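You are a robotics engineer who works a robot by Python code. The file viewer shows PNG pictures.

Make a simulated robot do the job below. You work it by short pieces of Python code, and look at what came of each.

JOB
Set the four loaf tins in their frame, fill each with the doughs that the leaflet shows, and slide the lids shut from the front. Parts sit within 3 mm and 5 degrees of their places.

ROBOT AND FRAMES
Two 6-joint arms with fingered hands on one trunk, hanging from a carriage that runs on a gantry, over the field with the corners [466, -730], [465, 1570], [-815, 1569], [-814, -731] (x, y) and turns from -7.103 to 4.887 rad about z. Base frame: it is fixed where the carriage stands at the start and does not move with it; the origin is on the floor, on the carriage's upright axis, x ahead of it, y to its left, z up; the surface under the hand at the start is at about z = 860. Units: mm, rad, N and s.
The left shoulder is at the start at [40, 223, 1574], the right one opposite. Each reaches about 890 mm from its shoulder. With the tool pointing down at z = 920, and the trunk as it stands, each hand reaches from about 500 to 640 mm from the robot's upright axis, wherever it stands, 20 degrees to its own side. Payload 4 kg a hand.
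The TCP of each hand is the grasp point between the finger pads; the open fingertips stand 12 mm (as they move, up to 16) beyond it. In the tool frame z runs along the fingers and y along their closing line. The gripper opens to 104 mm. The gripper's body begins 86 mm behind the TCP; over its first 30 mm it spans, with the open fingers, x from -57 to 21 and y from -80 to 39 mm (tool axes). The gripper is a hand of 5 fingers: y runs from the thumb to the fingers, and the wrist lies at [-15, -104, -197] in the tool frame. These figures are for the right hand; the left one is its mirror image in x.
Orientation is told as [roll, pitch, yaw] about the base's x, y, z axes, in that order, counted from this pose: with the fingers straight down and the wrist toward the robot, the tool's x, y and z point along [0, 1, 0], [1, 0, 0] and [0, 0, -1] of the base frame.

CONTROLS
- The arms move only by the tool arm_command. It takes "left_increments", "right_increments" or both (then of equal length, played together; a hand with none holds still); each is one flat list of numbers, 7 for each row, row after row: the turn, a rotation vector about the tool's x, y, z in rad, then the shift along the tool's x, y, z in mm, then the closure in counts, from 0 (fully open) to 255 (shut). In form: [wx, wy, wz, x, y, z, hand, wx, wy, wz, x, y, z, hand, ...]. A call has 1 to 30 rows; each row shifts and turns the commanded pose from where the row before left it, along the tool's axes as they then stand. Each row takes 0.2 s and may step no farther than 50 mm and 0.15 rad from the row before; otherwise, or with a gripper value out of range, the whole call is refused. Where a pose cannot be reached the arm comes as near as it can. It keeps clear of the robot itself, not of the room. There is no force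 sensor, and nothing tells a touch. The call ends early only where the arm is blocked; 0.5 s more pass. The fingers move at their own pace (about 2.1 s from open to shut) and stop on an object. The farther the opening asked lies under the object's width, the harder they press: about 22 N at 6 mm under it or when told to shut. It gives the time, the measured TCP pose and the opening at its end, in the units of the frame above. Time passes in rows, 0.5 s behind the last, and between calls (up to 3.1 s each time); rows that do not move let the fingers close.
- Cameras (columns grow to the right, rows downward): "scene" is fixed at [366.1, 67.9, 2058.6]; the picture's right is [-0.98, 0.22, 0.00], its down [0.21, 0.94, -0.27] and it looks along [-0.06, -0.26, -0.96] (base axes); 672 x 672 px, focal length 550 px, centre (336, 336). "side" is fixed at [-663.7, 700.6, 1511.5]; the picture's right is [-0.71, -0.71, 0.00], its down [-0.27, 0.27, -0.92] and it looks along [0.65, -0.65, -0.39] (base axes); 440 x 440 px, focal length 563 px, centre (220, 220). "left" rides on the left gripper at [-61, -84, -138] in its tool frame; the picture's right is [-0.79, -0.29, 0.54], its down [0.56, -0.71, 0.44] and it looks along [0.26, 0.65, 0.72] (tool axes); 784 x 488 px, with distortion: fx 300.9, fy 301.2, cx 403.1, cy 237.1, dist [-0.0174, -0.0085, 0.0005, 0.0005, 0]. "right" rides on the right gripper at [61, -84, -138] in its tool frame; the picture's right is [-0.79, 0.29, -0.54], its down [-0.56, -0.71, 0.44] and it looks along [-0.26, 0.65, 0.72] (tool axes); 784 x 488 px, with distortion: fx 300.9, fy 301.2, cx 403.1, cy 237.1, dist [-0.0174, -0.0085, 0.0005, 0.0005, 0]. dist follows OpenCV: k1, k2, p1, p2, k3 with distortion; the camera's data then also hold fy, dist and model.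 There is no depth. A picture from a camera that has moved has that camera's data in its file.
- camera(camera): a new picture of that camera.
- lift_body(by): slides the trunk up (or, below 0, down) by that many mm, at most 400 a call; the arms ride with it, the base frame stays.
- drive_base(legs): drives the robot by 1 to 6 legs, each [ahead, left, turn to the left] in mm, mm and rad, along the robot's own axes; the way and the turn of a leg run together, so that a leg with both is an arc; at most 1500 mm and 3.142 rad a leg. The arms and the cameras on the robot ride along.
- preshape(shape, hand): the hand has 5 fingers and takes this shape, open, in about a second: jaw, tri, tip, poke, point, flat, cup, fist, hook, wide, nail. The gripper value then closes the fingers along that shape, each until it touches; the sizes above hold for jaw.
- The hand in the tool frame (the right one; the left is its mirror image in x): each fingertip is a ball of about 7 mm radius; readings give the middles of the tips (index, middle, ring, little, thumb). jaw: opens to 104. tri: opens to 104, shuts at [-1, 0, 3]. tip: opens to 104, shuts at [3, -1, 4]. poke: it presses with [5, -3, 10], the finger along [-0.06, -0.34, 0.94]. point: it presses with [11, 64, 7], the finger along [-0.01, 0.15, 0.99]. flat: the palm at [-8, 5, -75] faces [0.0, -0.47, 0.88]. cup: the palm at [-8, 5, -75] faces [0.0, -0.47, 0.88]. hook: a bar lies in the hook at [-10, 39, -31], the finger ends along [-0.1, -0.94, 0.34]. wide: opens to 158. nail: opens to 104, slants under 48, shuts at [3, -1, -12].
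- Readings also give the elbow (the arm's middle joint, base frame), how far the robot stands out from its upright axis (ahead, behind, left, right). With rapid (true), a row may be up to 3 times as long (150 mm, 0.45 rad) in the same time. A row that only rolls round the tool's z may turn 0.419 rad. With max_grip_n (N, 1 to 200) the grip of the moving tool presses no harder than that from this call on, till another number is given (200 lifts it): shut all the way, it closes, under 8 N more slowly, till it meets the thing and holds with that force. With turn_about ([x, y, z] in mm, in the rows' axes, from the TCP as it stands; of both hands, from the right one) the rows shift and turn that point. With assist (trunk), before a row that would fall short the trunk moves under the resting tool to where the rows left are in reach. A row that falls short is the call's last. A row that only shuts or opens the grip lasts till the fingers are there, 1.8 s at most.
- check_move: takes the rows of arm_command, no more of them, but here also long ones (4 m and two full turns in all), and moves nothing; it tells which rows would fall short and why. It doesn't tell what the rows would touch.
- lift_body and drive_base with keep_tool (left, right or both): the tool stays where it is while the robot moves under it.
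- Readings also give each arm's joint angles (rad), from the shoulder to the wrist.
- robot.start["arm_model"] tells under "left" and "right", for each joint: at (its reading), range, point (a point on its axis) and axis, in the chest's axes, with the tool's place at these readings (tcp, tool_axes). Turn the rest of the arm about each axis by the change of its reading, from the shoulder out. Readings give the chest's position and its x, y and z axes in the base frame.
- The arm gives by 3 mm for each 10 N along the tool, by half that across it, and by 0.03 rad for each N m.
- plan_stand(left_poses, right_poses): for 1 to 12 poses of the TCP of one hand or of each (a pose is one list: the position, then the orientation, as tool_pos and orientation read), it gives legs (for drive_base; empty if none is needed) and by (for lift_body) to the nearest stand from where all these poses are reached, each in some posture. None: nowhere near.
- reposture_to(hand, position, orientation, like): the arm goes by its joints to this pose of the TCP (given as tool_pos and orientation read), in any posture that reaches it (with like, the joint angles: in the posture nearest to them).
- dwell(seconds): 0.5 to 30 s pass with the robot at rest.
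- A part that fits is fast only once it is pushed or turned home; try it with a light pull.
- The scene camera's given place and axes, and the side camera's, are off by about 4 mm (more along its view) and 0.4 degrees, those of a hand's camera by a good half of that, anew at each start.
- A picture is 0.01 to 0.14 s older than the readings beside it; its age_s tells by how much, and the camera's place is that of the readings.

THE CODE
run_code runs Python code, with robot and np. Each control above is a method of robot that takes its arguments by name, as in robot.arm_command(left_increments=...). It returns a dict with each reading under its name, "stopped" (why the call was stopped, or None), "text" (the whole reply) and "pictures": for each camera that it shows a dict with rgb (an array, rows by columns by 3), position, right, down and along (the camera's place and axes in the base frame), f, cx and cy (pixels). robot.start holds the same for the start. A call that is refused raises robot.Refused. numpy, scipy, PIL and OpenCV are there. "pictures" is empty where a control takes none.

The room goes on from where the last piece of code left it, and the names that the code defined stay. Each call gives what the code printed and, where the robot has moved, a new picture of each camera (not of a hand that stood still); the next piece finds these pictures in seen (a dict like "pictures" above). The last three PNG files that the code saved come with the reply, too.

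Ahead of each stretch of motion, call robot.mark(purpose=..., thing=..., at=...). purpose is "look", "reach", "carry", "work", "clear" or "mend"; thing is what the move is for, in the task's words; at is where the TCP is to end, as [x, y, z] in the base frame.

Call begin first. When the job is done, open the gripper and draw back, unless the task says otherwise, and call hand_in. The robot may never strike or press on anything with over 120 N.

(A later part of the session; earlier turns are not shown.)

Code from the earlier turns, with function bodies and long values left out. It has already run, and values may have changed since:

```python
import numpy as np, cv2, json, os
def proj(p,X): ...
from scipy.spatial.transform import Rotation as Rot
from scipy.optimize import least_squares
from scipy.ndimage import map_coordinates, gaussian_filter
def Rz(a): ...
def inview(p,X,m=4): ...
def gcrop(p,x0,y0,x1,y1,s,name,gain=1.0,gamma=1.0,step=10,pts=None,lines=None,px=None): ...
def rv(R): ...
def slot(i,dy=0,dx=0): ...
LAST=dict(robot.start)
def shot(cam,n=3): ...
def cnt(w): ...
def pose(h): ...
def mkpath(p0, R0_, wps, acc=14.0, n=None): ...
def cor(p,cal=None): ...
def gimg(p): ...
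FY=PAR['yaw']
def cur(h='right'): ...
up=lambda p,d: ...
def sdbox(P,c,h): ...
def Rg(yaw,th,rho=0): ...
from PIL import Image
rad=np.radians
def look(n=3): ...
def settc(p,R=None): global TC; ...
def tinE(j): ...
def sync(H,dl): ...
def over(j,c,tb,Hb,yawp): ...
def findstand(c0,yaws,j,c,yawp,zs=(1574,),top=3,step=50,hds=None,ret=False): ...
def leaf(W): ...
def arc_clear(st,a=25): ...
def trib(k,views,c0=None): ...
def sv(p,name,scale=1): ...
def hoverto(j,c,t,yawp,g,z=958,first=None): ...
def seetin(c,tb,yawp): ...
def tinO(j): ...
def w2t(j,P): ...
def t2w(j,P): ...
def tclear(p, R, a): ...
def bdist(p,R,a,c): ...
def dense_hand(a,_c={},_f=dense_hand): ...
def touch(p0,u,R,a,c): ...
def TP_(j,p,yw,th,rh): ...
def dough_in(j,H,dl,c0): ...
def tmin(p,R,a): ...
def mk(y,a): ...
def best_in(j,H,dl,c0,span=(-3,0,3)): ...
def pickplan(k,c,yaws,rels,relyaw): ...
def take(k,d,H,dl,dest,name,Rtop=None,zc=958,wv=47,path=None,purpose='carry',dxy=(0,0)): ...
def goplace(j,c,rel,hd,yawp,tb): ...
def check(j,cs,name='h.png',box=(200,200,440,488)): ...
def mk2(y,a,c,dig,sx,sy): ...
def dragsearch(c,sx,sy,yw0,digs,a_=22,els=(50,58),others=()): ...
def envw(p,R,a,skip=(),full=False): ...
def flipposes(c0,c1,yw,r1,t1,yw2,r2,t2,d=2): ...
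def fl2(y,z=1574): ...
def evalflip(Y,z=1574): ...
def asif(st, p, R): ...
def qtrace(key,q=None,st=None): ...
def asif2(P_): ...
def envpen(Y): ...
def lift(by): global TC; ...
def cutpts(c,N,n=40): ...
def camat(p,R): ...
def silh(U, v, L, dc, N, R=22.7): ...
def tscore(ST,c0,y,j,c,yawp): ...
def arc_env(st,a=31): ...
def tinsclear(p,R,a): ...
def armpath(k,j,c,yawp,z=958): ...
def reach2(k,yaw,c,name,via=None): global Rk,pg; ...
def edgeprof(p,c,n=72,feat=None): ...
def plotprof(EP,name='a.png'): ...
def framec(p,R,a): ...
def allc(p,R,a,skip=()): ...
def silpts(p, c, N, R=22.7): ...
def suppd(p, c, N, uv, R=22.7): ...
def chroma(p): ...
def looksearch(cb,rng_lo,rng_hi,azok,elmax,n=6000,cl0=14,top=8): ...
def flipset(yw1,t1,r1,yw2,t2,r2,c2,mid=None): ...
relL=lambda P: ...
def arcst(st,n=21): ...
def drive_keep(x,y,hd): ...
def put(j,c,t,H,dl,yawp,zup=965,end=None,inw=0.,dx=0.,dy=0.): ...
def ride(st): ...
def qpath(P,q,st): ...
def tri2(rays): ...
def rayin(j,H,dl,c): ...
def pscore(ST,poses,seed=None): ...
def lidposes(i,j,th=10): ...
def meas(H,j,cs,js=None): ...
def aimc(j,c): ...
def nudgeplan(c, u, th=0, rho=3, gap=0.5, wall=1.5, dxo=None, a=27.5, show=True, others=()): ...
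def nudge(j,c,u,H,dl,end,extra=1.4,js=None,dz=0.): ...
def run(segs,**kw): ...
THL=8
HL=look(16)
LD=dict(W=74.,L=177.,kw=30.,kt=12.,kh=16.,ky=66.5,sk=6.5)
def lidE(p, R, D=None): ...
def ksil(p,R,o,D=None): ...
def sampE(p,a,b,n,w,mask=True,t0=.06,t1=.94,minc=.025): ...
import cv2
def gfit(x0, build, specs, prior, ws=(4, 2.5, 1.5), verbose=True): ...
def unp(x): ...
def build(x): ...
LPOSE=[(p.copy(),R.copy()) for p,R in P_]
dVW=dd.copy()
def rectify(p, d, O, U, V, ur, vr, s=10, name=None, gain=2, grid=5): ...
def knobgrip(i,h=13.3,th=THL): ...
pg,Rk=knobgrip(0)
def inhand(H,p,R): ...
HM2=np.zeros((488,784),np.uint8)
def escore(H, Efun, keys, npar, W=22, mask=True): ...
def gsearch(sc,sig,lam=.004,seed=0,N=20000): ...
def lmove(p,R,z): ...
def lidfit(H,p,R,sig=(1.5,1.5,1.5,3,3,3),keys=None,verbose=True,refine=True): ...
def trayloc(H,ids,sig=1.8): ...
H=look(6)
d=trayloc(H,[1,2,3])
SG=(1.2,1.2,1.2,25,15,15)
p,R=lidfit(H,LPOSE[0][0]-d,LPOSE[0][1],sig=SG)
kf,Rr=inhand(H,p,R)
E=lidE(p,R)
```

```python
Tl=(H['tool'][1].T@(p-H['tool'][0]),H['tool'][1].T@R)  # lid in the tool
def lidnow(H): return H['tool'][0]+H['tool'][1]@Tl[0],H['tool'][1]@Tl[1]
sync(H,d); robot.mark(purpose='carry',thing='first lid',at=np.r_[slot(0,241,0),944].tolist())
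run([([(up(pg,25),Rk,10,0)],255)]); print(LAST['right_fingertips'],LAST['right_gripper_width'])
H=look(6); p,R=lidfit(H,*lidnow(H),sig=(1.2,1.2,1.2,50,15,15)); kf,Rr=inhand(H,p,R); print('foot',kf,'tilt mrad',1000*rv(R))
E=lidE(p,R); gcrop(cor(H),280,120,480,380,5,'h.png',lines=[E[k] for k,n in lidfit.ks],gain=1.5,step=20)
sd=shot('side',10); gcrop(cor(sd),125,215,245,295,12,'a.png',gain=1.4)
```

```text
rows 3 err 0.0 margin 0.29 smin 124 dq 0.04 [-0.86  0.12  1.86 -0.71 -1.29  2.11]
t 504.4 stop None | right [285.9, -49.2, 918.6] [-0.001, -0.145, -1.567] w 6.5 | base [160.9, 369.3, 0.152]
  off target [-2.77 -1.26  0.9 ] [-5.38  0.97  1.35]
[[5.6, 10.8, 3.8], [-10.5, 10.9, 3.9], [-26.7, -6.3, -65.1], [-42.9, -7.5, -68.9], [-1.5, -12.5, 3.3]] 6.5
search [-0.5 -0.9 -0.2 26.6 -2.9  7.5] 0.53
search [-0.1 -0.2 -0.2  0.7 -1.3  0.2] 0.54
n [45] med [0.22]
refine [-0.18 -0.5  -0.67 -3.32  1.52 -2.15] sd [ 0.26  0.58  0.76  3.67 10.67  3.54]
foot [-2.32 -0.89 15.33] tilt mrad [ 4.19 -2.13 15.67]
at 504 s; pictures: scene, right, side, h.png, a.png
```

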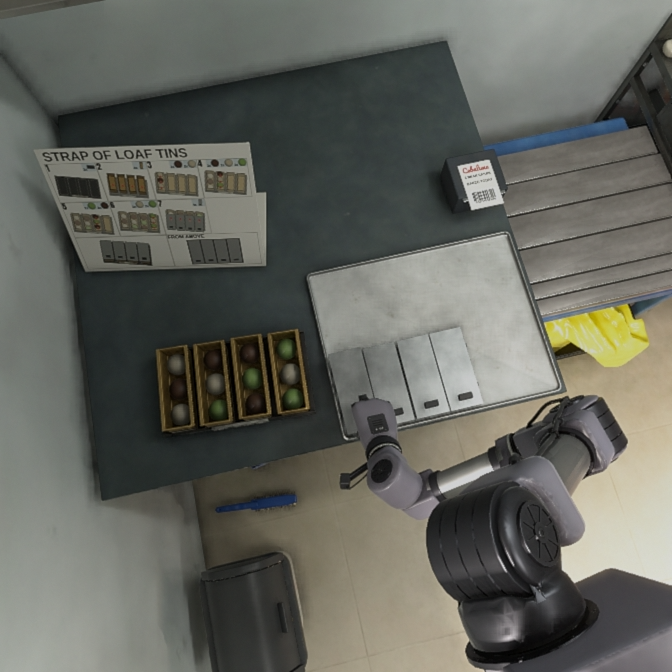

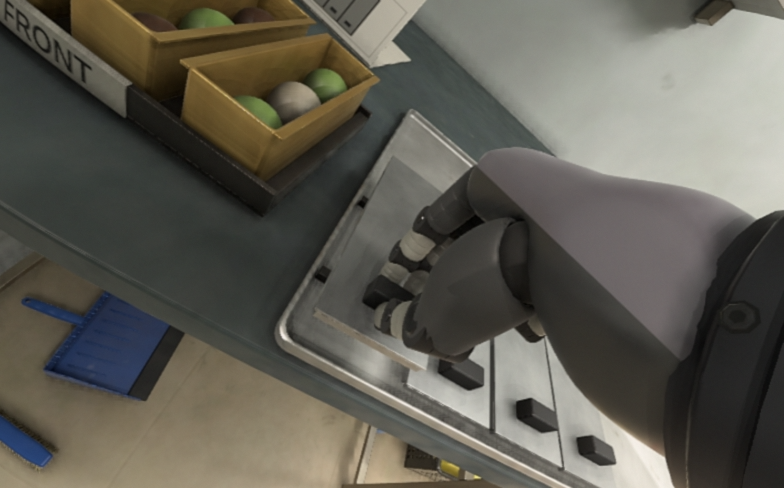

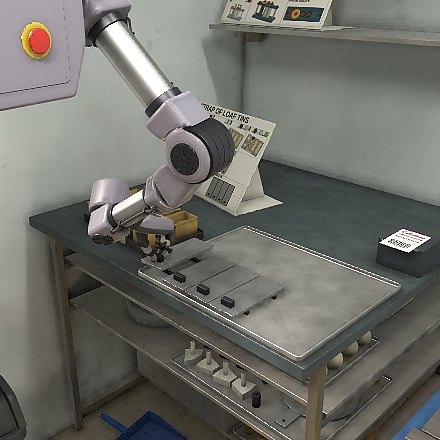

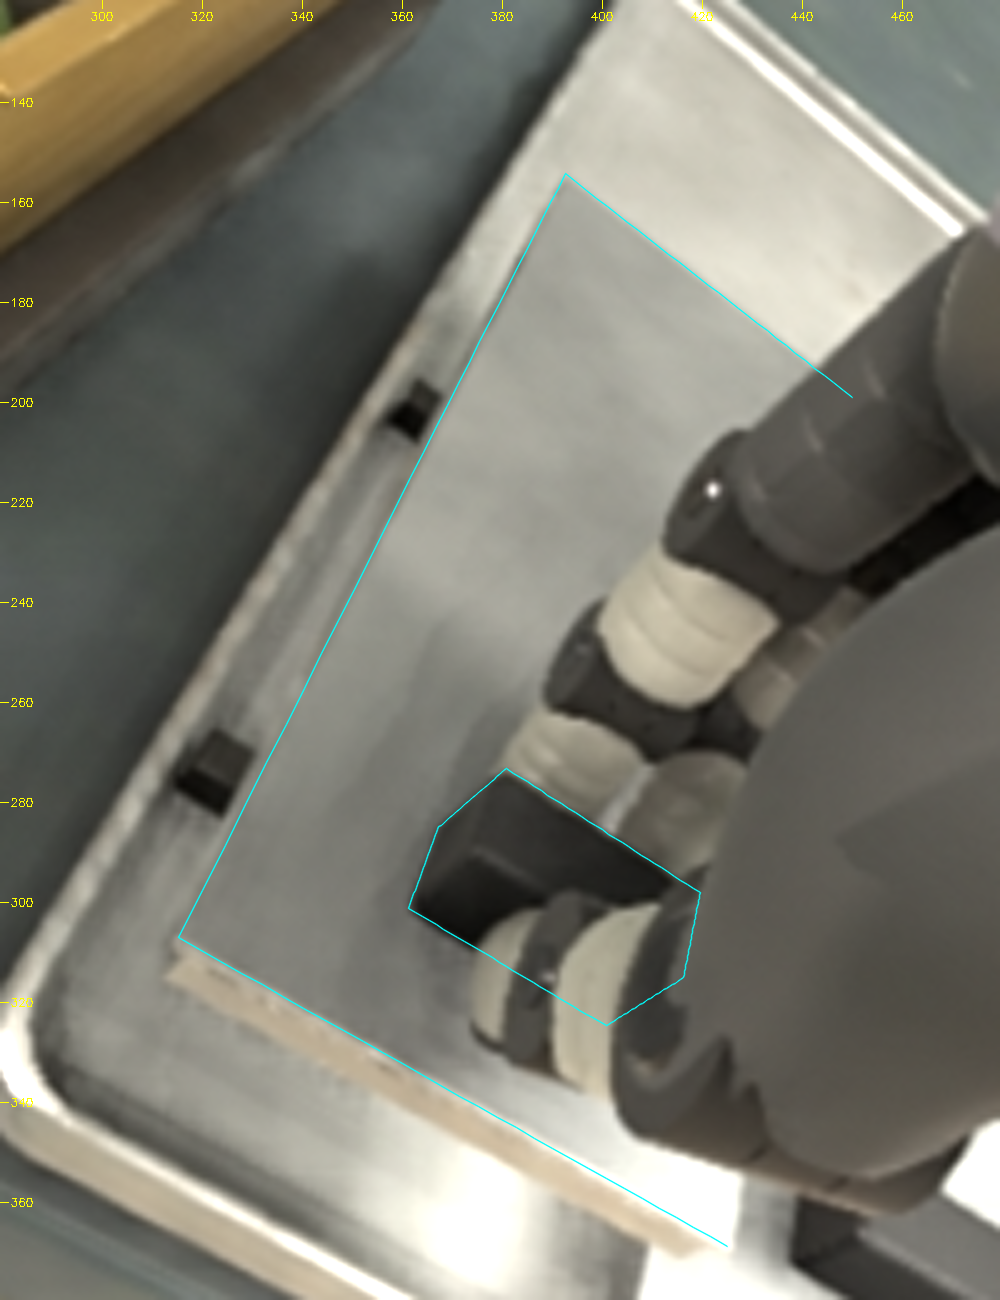

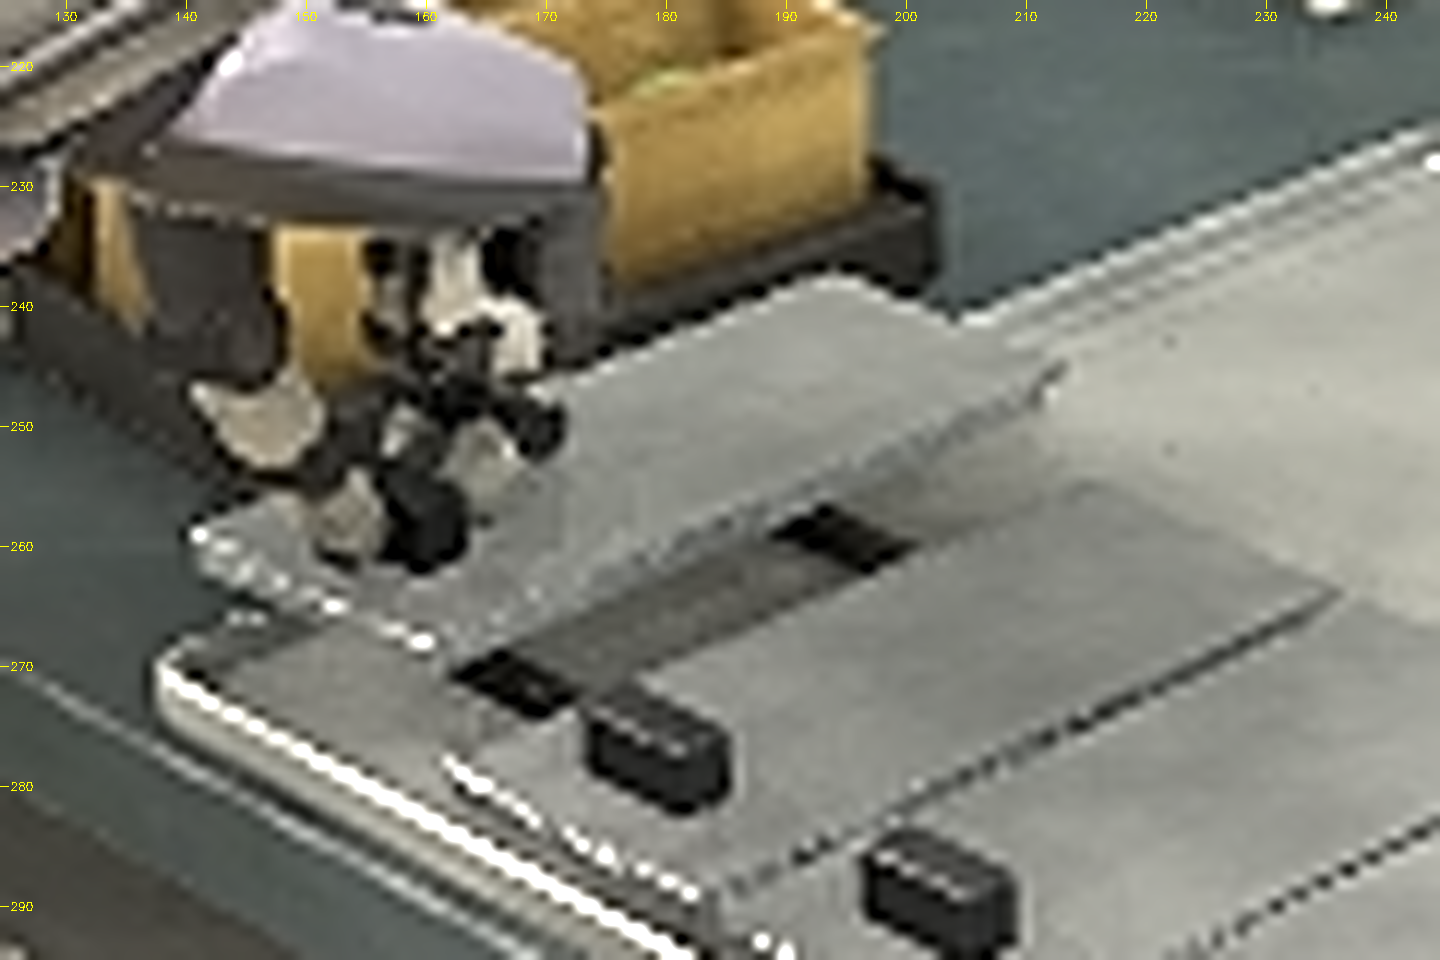

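```python
Tl=(H['tool'][1].T@(p-H['tool'][0]),H['tool'][1].T@R); print({k:np.round(np.ravel(w2t(0,tinE(0)[k][0])),1).tolist() for k in ('foL','fiL','eoF','eiF')})
ZF=float(tinE(0)['foL'][0][2]); print(ZF)
def lidaim(j,lead,h,pitch=0.,dx=0.,yaw=0.,roll=0.):
    # lead: leading edge's y in the tin frame; h: its underside over the flange
    R=Rz(FY+yaw/1000)@Rot.from_rotvec([pitch/1000,roll/1000,0]).as_matrix(); e=t2w(j,np.array([dx,lead,ZF+2+h])); return e+R@[0,LD['L']/2,0],R
def toolfor(p,R): Rt=R@Tl[1].T; return p-Rt@Tl[0],Rt
def lidpts(p,R): return np.array([p+R@[sx*LD['W']/2,y,z] for sx in (-1,0,1) for y in np.linspace(-LD['L']/2,LD['L']/2,9) for z in (0,-7.5)])
def lidclear(P):
    X=np.vstack([lidpts(a+A@Tl[0],A@Tl[1]) for a,A in P]); return sdbox((X-[532.7,-191.3,0])@Rz(FY),[0,0,895],[156,90,34.]).min().round(1)
pe,Re=toolfor(*lidaim(0,86.5+10,7,8)); p0c,R0c=cur()
W=[(np.array([p0c[0]+25,p0c[1]+35,960.]),R0c,35,35),(np.array([pe[0]-60,pe[1]+4,pe[2]+7]),Re,45,30),(pe,Re,25,0)]
PP=mkpath(*cur(),W); print(pe,lidclear(PP),lidclear(PP[:-4]))
run([(W,255)]); print(LAST['right_fingertips'],LAST['right_gripper_width'])
H=look(6); p,R=lidfit(H,*lidnow(H),sig=(1.2,1.2,1.2,30,10,15)); kf,Rr=inhand(H,p,R); print('foot',kf,'tilt mrad',1000*rv(Rz(-FY)@R))
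E=lidE(p,R); gcrop(cor(H),280,60,520,380,4,'h.png',lines=[E[k] for k,n in lidfit.ks]+[tinE(0)[k] for k in ('foL','foR','eoF','eoB')],gain=1.5,step=20)
```

```text
{'foL': [33.1, -86.4, 925.5], 'fiL': [26.3, -84.9, 925.5], 'eoF': [-33.1, 86.4, 925.5], 'eiF': [-26.3, 84.9, 925.5]}
925.4868840969274
[672.64  49.   951.02] 4.1 5.2
rows 13 err 0.0 margin 0.30 smin 112 dq 0.14 [ 0.3  -0.01  1.08 -0.76 -1.6   1.87]
t 507.5 stop None | right [671.7, 48.2, 951.4] [-0.002, -0.141, -1.648] w 6.6 | base [160.9, 369.2, 0.152]
  off target [-0.94 -0.8   0.38] [-2.94 -1.35  4.7 ]
[[5.6, 10.8, 3.8], [-10.5, 10.9, 3.9], [-27.1, -4.7, -65.3], [-42.8, -7.4, -70.2], [-1.5, -12.5, 3.3]] 6.6
search [  1.4   0.1  -0.4  -4.5   2.2 -10.8] 0.57
search [ 0.1  0.  -0.1 -1.1  1.9 -2.1] 0.57
n [47] med [0.26]
refine [-0.01 -0.07 -0.17  0.42  1.79 -1.34] sd [0.21 0.54 0.75 3.73 8.62 2.57]
foot [-0.78 -0.98 16.02] tilt mrad [  0.43   4.97 -10.56]
at 508 s; pictures: scene, right, side, h.png
```

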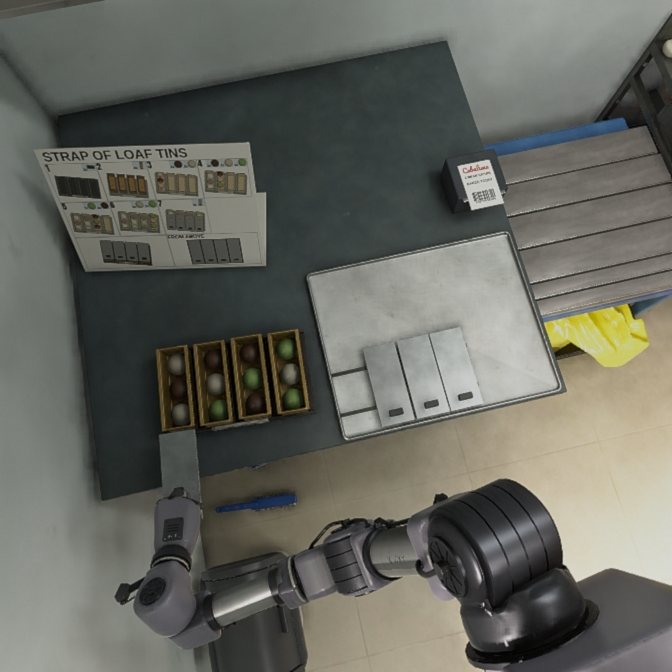

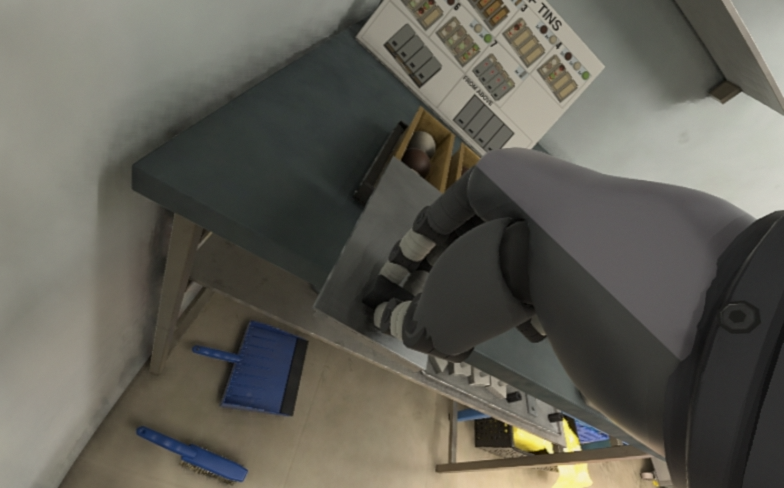

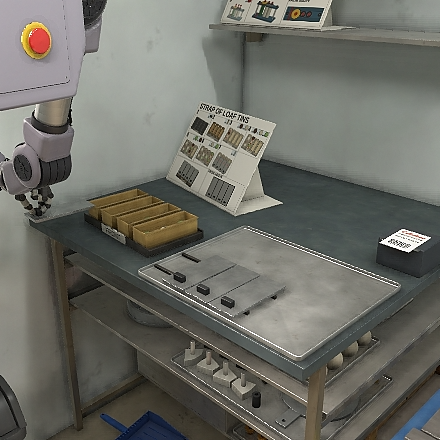

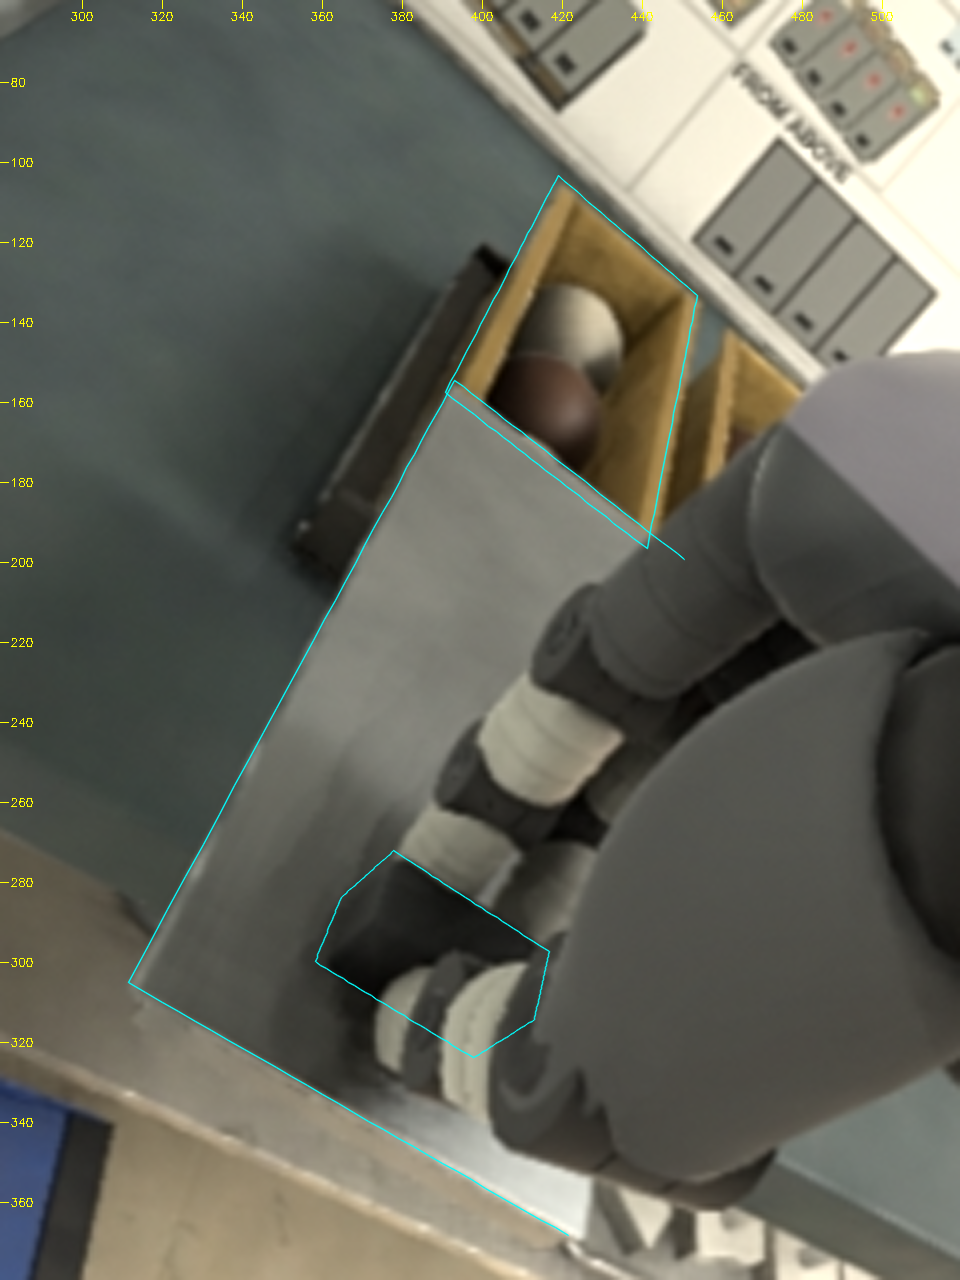

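```python
LD['sk']=7.
_lidE=lidE
def lidE(p,R,D=None):
    E=_lidE(p,R,D); D=D or LD; w,l,s=D['W']/2,D['L']/2,D['sk']
    E['Rb']=(p+R@[w,-l+8,-s],p+R@[w,l,-s]); E['Lb']=(p+R@[-w,-l+8,-s],p+R@[-w,l,-s]); E['Fb']=(p+R@[w-2,l,-s],p+R@[-w+2,l,-s])
    for k in ('R','L','Rb','Lb'): a,b=E[k]; E[k+'1']=(a,a+(b-a)*.55)
    return E
def three(n=8): return look(n),shot('scene',n),shot('side',n)
V3=three(10); H=V3[0]
p,R=lidfit(H,*lidnow(H),sig=(1,1,1,20,6,15),keys=[('Rb',24),('F',12),('B',12)]+[(k,5) for k in ksil(*lidnow(H),cor(H)['position'])]); print(inhand(H,p,R)[0],1000*rv(Rz(-FY)@R))
dv=np.array([1.7,-1.7,.3]); E=lidE(p+dv,R); TL_=[tinE(j)[k] for j in (0,1) for k in ('foL','foR','eoF','eoB')]; LL=[E[k] for k in ('R','L','B','Lb')]
a=gcrop(cor(V3[1]),145,385,215,500,10,None,gain=2); b=gcrop(cor(V3[1]),145,385,215,500,10,None,lines=LL+TL_,gain=2); Image.fromarray(np.hstack([a,b])).save('a.png')
a=gcrop(cor(V3[2]),15,180,125,235,13,None,gain=1.6); b=gcrop(cor(V3[2]),15,180,125,235,13,None,lines=LL+TL_,gain=1.6); Image.fromarray(np.vstack([a,b])).save('b.png')
gcrop(cor(H),360,95,480,215,11,'h.png',gain=1.7)
```

```text
search [ 0.3  0.3 -0.3 -4.4  0.  -9.2] 0.57
search [ 0.  -0.  -0.  -0.3 -0.5 -0.7] 0.58
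n [45] med [0.38]
refine [ 0.04  0.13  0.2   2.09  0.86 -1.22] sd [0.21 0.5  0.68 3.55 5.66 2.94]
[-1.97 -1.31 15.36] [ 3.01 -0.52 -7.44]
at 508 s; pictures: a.png, b.png, h.png
```

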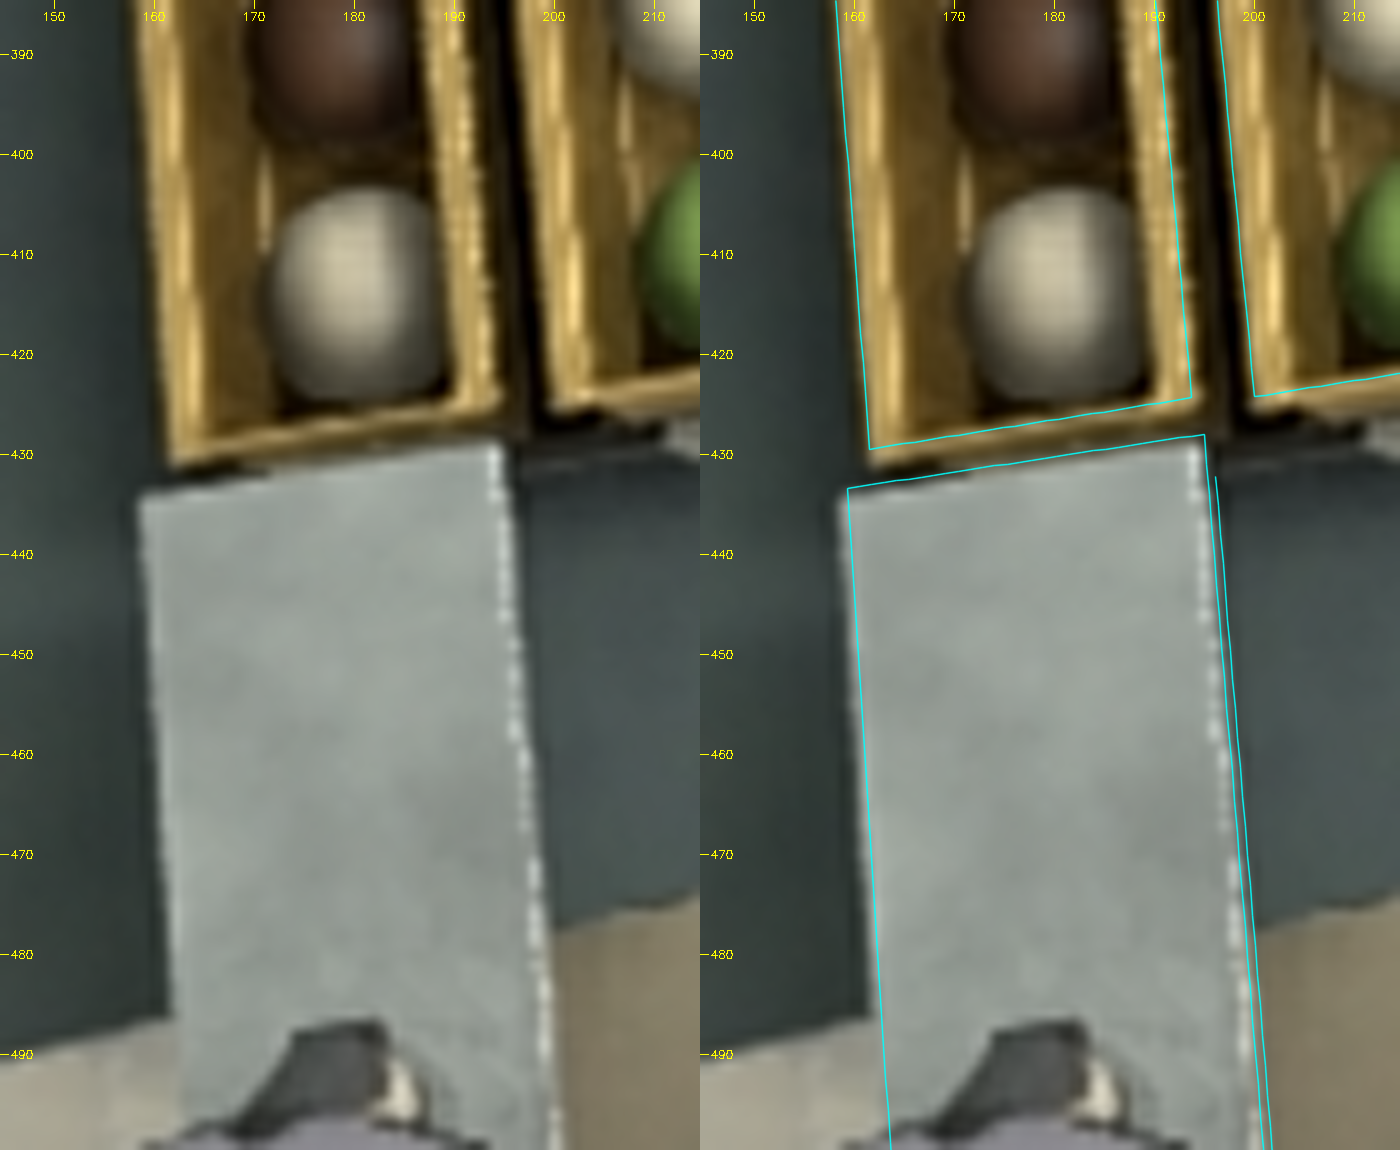

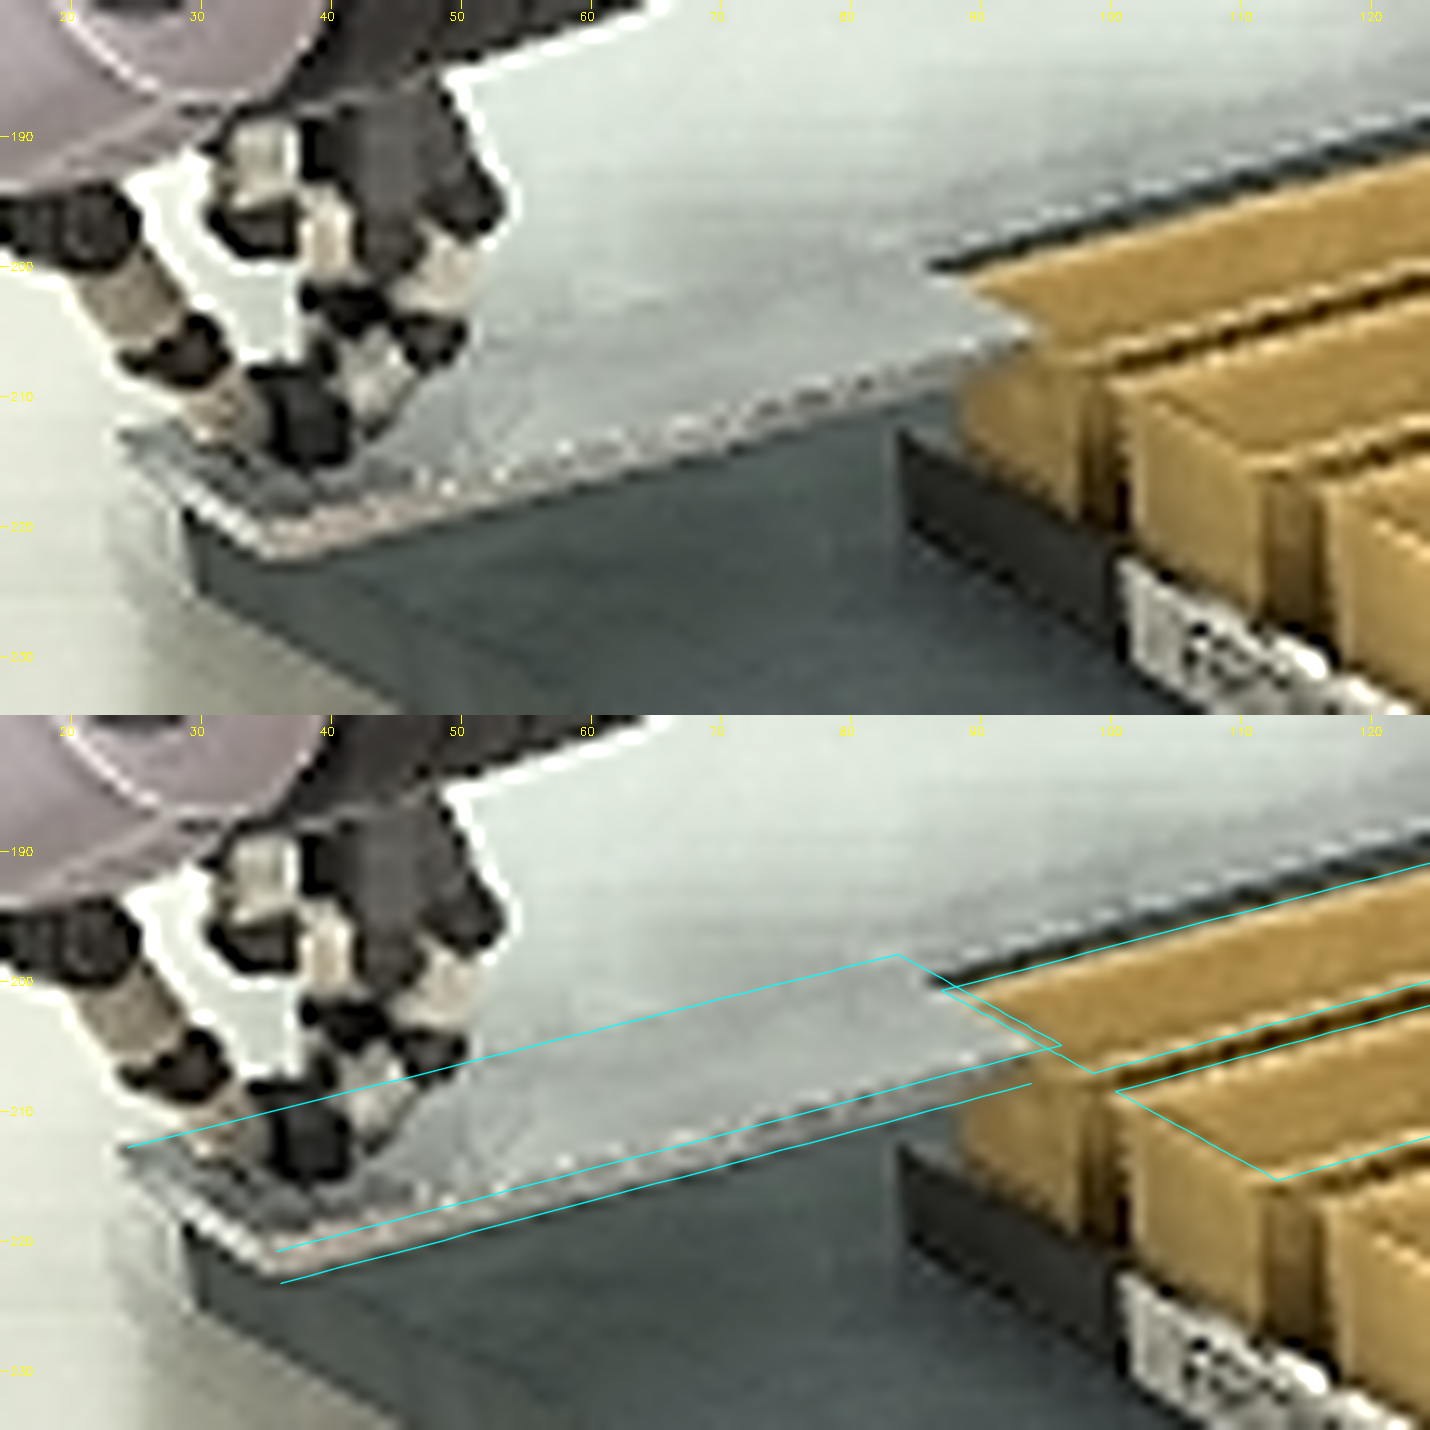

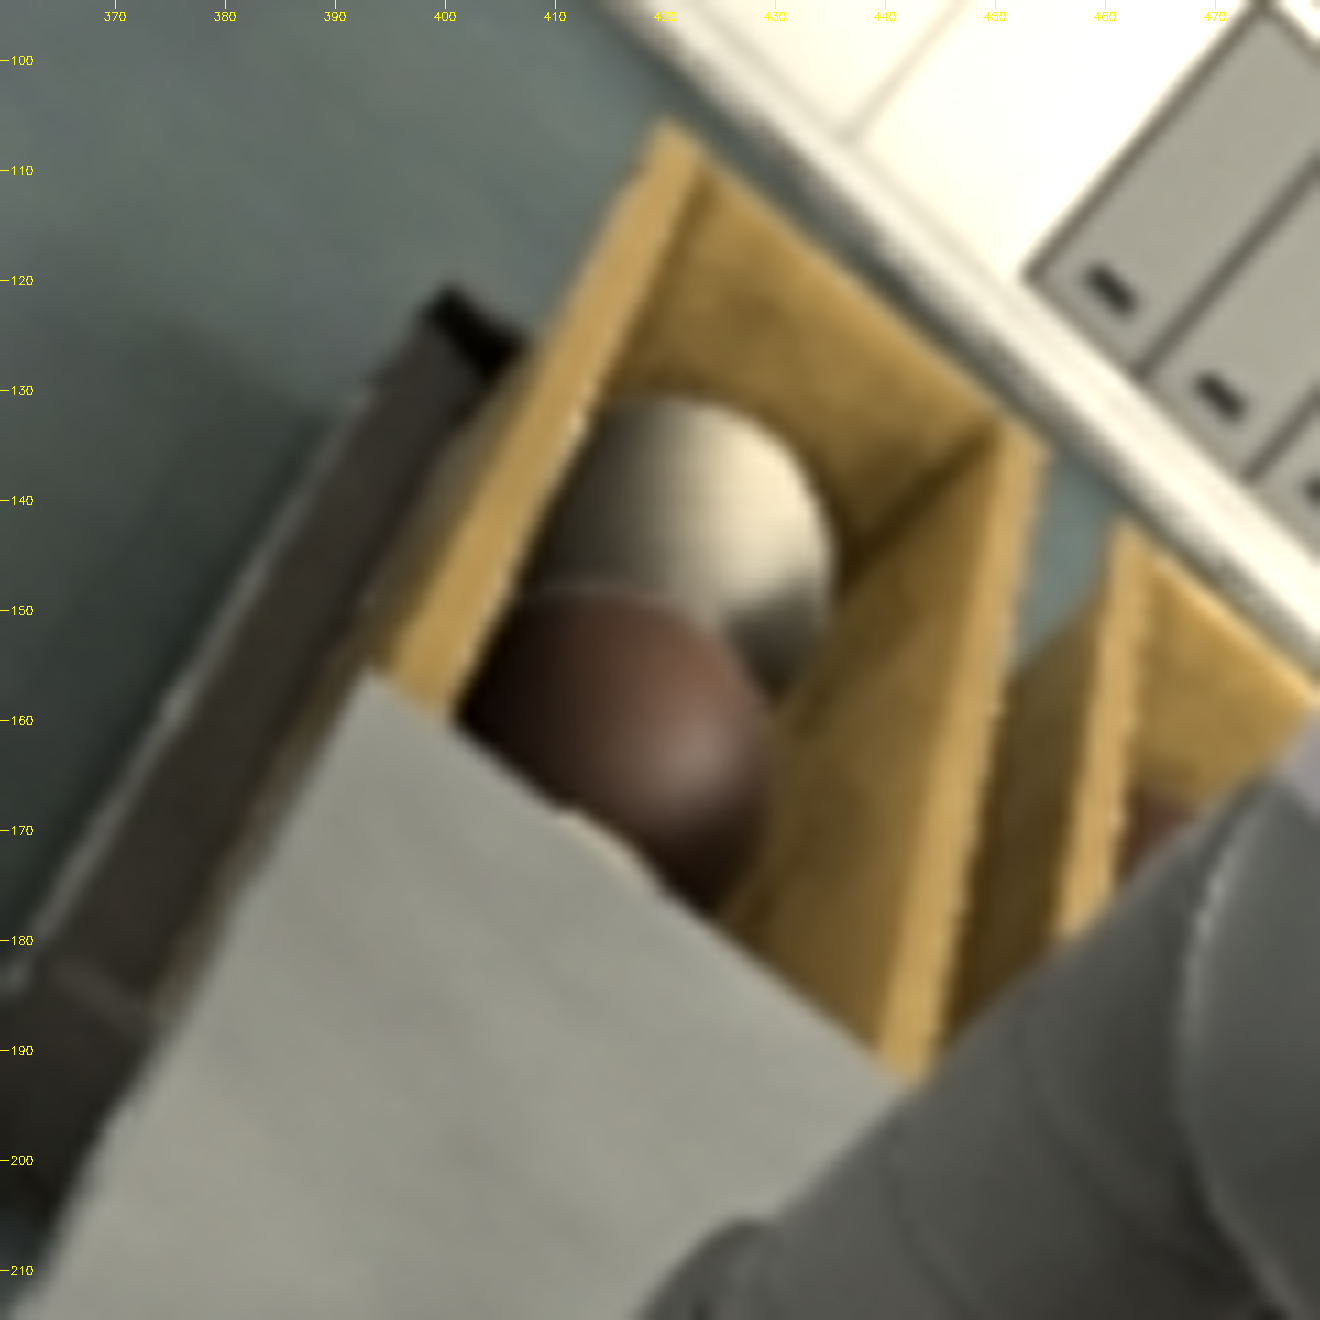

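```python
NR={'foL':[1,0,0],'foR':[-1,0,0],'fiL':[-1,0,0],'fiR':[1,0,0],'eoF':[0,1,0],'eoB':[0,-1,0],'eiF':[0,-1,0],'eiB':[0,1,0]}
SHUT={}   # lids already on: j -> pose
def poly_of(p,R,q):
    X=np.array([p+R@[sx*(LD['W']/2+1.5),sy*(LD['L']/2+1.5),z] for sx in(-1,1) for sy in(-1,1) for z in (1,-8)]); return cv2.convexHull(proj(q,X).astype(np.float32))
def handpoly(q,a=12):
    tp,tR=pose('right'); S,nm=dense_hand(a); P=tp+S[:,:3]@tR.T; m=np.zeros(q['rgb'].shape[:2],np.uint8); uv=proj(q,P); r=(S[:,3]+4)*q['f']/((P-q['position'])@q['along'])
    for u,rr in zip(uv,r): cv2.circle(m,tuple(int(v) for v in u.round()),int(rr+1.5),1,-1)
    return m
def jfit(V,j,p,R,dv=None,js=None,ws=(2.5,1.6,1.1),show=True,extra=None):
    H=V[0]; dv=np.array([1.7,-1.2,.2]) if dv is None else dv; js=[k for k in (js or range(4)) if k not in SHUT]
    TE={(k,n):tinE(k)[n] for k in js for n in NR}; cH=cor(H)['position']
    for k,(a,A) in SHUT.items(): TE.update({(k,n):e for n,e in lidE(a,A).items() if n in('R','L','Rb','Lb','B','F')})
    def build(x):
        E={('l',k):e for k,e in lidE(*lmove(p,R,x[:6])).items()}; E.update(TE); Q=Rot.from_rotvec(x[15:18]/1000).as_matrix()
        return [{k:(cH+Q@(a-x[6:9]-cH),cH+Q@(b-x[6:9]-cH)) for k,(a,b) in E.items()}]+[{k:(a-d,b-d) for k,(a,b) in E.items()} for d in (x[9:12],x[12:15])]
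    x=np.r_[np.zeros(6),dv,np.zeros(9)]; x0=x.copy(); sg=np.r_[2,2,2,8,5,15,1.5,1.5,1,[1.]*6,[3.]*3]
    for w in ws:
        Es=build(x); M=[]; pl,Rl_=lmove(p,R,x[:6])
        for v,P in enumerate(V):
            q=cor(P); o=q['position']; c=Rl_.T@(o-pl); d=x[6+3*v:9+3*v]; hull=[poly_of(pl-d,Rl_,q)]+[poly_of(a-d,A,q) for a,A in SHUT.values()]; hm=handpoly(q) if v else None
            ks=[(('l','Rb' if c[0]>LD['W']/2 else 'R'),30),(('l','Lb' if c[0]<-LD['W']/2 else 'L'),30),(('l','B'),14)]
            if v==0: ks=[ks[0],ks[2],(('l','F'),10)]+[(('l',k),4) for k in ksil(pl,Rl_,o)]
            if v==2: ks=ks[1:]+[(('l','Fb'),6)]
            ks+=[((k,n),24 if n[0]=='f' else 12) for k in js for n,nv in NR.items() if (o-TE[k,n][0])@(Rz(FY)@nv)<-3]
            for k,(a,A) in SHUT.items(): c2=A.T@(o-a); ks+=[((k,'B'),12),((k,'R' if c2[0]<LD['W']/2 else 'L'),20)]
            m=[]
            for k,n in ks:
                tt,uv,nn=sampE(P,*Es[v][k],n,w*(.7 if v else 1)+(.2 if v else 0)); ok=np.ones(len(tt),bool)
                if k[0]!='l': ok&=np.array([all(cv2.pointPolygonTest(h,tuple(map(float,u)),False)<0 for h in (hull if k[0] not in SHUT else hull[:1])) for u in uv],bool)
                if v and len(tt): u=uv.round().astype(int); ok&=hm[u[:,1],u[:,0]]==0
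                if ok.any(): m.append((k,tt[ok][:,None],uv[ok],nn[ok]))
            M.append((q,m,np.vstack([a[2] for a in m]),np.vstack([a[3] for a in m]),(.5,.3,.5)[v]))
        def res(x):
            Es=build(x); return [((proj(q,np.vstack([Es[v][k][0]+t*(Es[v][k][1]-Es[v][k][0]) for k,t,_,_ in m]))-uv)*nn).sum(1)/s for v,(q,m,uv,nn,s) in enumerate(M)]
        def f(x): r=np.concatenate(res(x)); return np.r_[np.sign(r)*np.sqrt(np.log1p(r*r))*.6,(x-x0)/sg]
        s=least_squares(f,x,x_scale='jac',ftol=1e-5); x=s.x
    pl,Rl_=lmove(p,R,x[:6]); r=res(x); jfit.x=x; jfit.M=M; jfit.Es=Es=build(x); jfit.sd=np.sqrt(np.diag(np.linalg.pinv(s.jac.T@s.jac)))
    e=np.ravel(w2t(j,pl-Rl_@[0,LD['L']/2,0])); k=np.ravel(w2t(j,pl+Rl_@[0,LD['ky'],0])); jfit.e=e-[0,0,ZF+2]; jfit.k=k-[0,0,ZF+2]
    print('lead',jfit.e.round(2),'knob',jfit.k.round(2),'pitch roll yaw',(1000*rv(Rz(-FY)@Rl_)).round(1),'| views',x[6:].round(1),'n',[len(a) for a in r],'med',[round(float(np.median(abs(a))*m[4]),2) for a,m in zip(r,M)])
    if show:
        ims=[]
        for v,(bx,sc_) in enumerate([((290,80,500,380),3),(None,6),(None,8)]):
            q=M[v][0]
            if bx is None: u=proj(q,np.vstack([lidpts(pl,Rl_),t2w(j,np.array([0,-90,925.])),t2w(j,np.array([0,90,925.]))])); bx=(max(0,int(u[:,0].min())-10),int(u[:,1].min())-8,int(u[:,0].max())+10,int(u[:,1].max())+8)
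            sc_=min(sc_*1.5,1000/(bx[3]-bx[1]),700/(bx[2]-bx[0])); im=np.array(gcrop(q,*bx,sc_,None,lines=[Es[v][a[0]] for a in M[v][1]],gain=1.6,step=20))
            for u in M[v][2]: cv2.circle(im,tuple(int(a) for a in ((u+.5-bx[:2])*sc_)),1,(255,0,0),-1)
            ims.append(np.pad(im,((0,1010-len(im)),(0,0),(0,0))))
        Image.fromarray(np.hstack(ims)).save('j.png')
    return pl,Rl_
pl,Rl_=jfit(V3,0,p+dv,R,dv)
r1=rectify(V3[2],jfit.x[12:15],pl+Rl_@[-LD['W']/2,0,0],Rl_[:,1],Rl_[:,2],(-100,95),(-16,8),8,gain=1.6)
r2=rectify(V3[0],jfit.x[6:9],pl+Rl_@[LD['W']/2,0,0],Rl_[:,1],Rl_[:,2],(-100,95),(-16,8),8,gain=2)
r3=rectify(V3[1],jfit.x[9:12],pl+Rl_@[-LD['W']/2,0,0],Rl_[:,1],Rl_[:,2],(-100,95),(-16,8),8,gain=2)
Image.fromarray(np.vstack([r1,r2,r3])).save('a.png')
```

```text
lead [ 0.13 96.41  8.96] knob [  1.42 250.62   9.94] pitch roll yaw [ 6.4  0.6 -8.3] | views [ 3.  -1.4  0.7 -0.3 -0.2  0.5 -0.2 -0.6  0.7 -0.3 -0.6  0.3] n [114, 342, 251] med [0.21, 0.17, 0.09]
at 508 s; pictures: j.png, a.png
```

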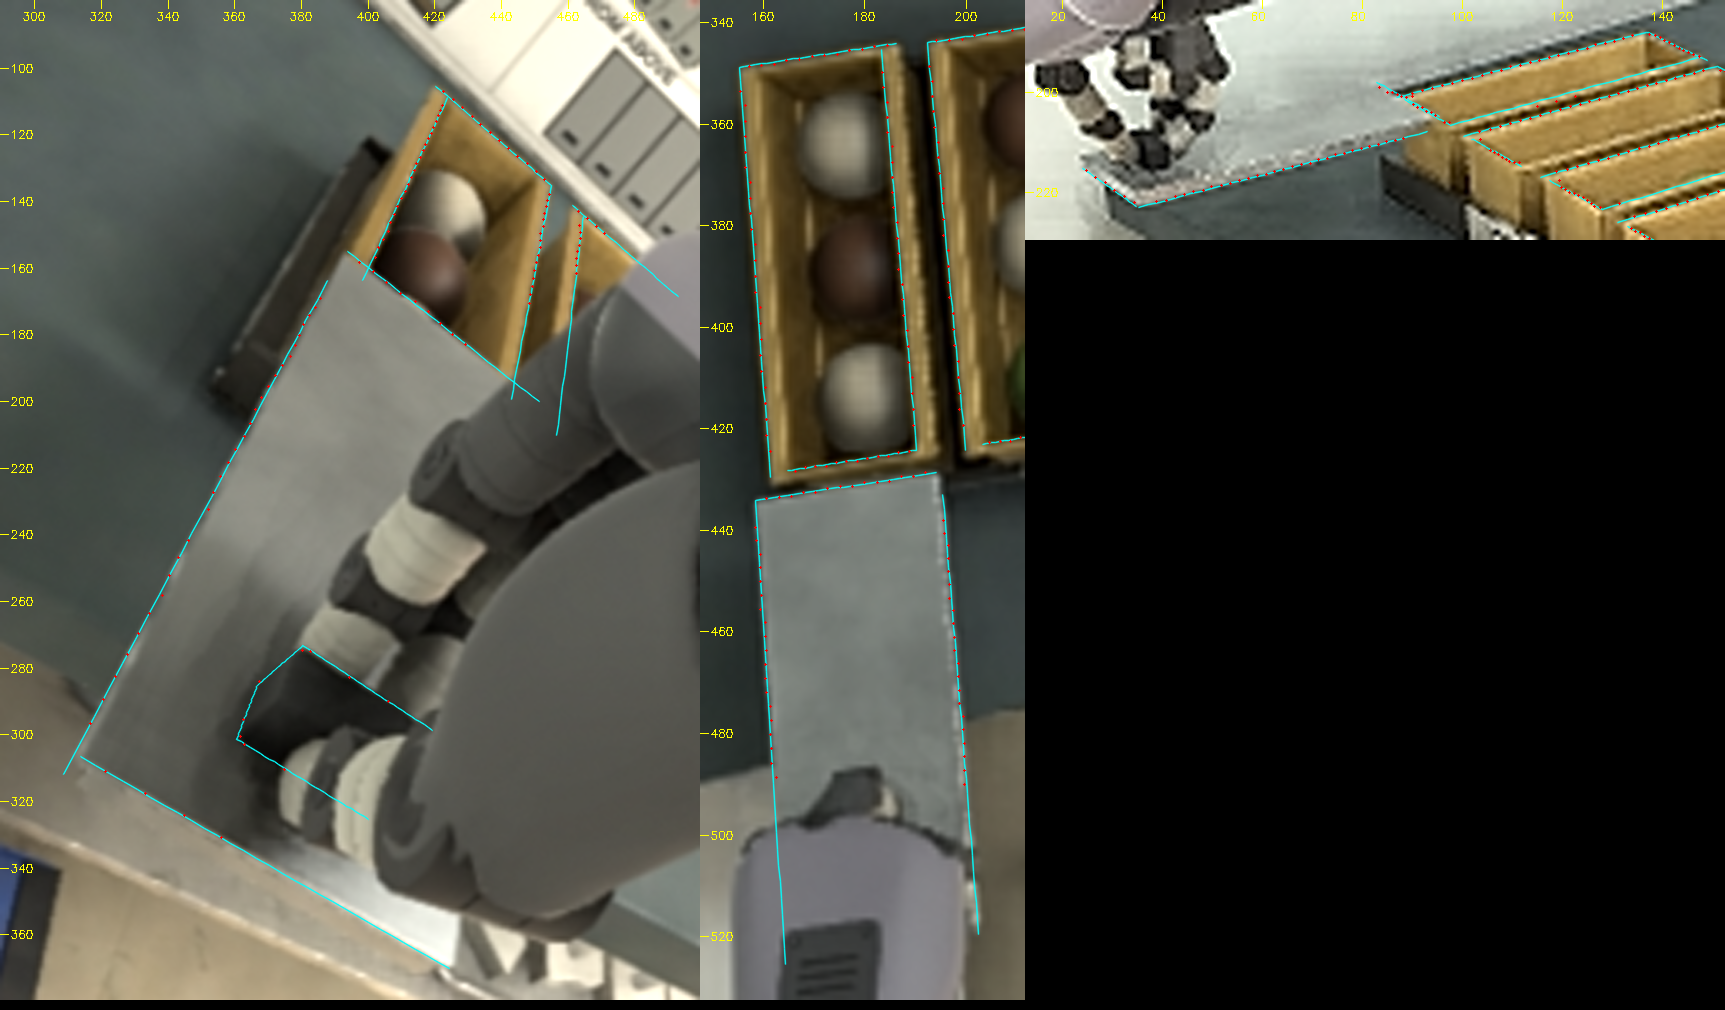

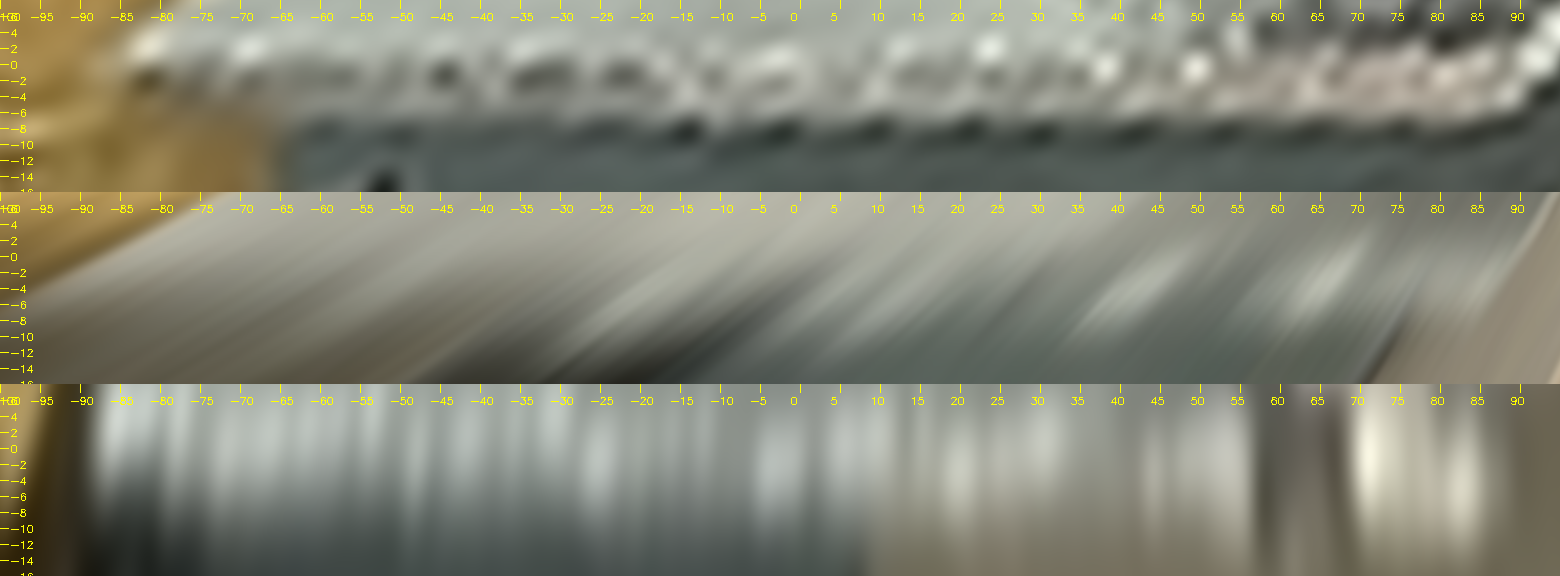

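```python
def adopt(V,pl,Rl_):
    global Tl
    H=V[0]; tp=H['tool'][0]+jfit.x[6:9]; tR=H['tool'][1]; tR=tR@Rot.from_rotvec(.5*rv(tR.T@pose('right')[1])).as_matrix()
    Tl=(tR.T@(pl-tp),tR.T@Rl_); settc(tp,tR); print('foot in tool',(Tl[0]+Tl[1]@[0,LD['ky'],0]).round(2))
def lidmove(j,*aims,v=6,g=255):
    W=[(*toolfor(*lidaim(j,*a)),v,3) for a in aims]; return run([(W,g)])
def lidlook(j,n=6):
    V=three(n); H=V[0]; d=jfit.x[6:9].copy(); dpr=.5*(cur()[0]-H['tool'][0])+.5*(pose('right')[0]-H['tool'][0]+[1.9,-1.2,.6])
    p,R=lidfit(H,*lidnow(H),sig=(.7,.7,.7,12,4,10),keys=[('Rb',24),('F',12),('B',12)]+[(k,5) for k in ksil(*lidnow(H),cor(H)['position'])],verbose=False,refine=False)
    pl,Rl_=jfit(V,j,p+dpr,R,dpr); return V,pl,Rl_
adopt(V3,pl,Rl_); robot.mark(purpose='work',thing='first lid',at=toolfor(*lidaim(0,-89,0))[0].tolist())
lidmove(0,(81.5,2.2,6))
V3,pl,Rl_=lidlook(0)
```

```text
foot in tool [-1.86 -1.85 14.42]
rows 3 err 0.0 margin 0.40 smin 112 dq 0.01 [ 0.28  0.02  1.07 -0.75 -1.57  1.87]
t 508.5 stop None | right [668.8, 33.7, 944.7] [-0.002, -0.141, -1.648] w 6.6 | base [160.9, 369.2, 0.152]
  off target [-2.22  0.62 -0.45] [ 0.16  0.36 -7.81]
lead [-1.51 81.5   1.6 ] knob [ -0.45 235.72   2.63] pitch roll yaw [ 6.7  3.4 -6.8] | views [ 2.6 -0.7  0.4 -0.3 -0.1  0.6 -0.2 -0.6  0.8 -1.4 -0.6  1. ] n [112, 330, 250] med [0.19, 0.18, 0.08]
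at 508 s; pictures: scene, right, side, j.png
```

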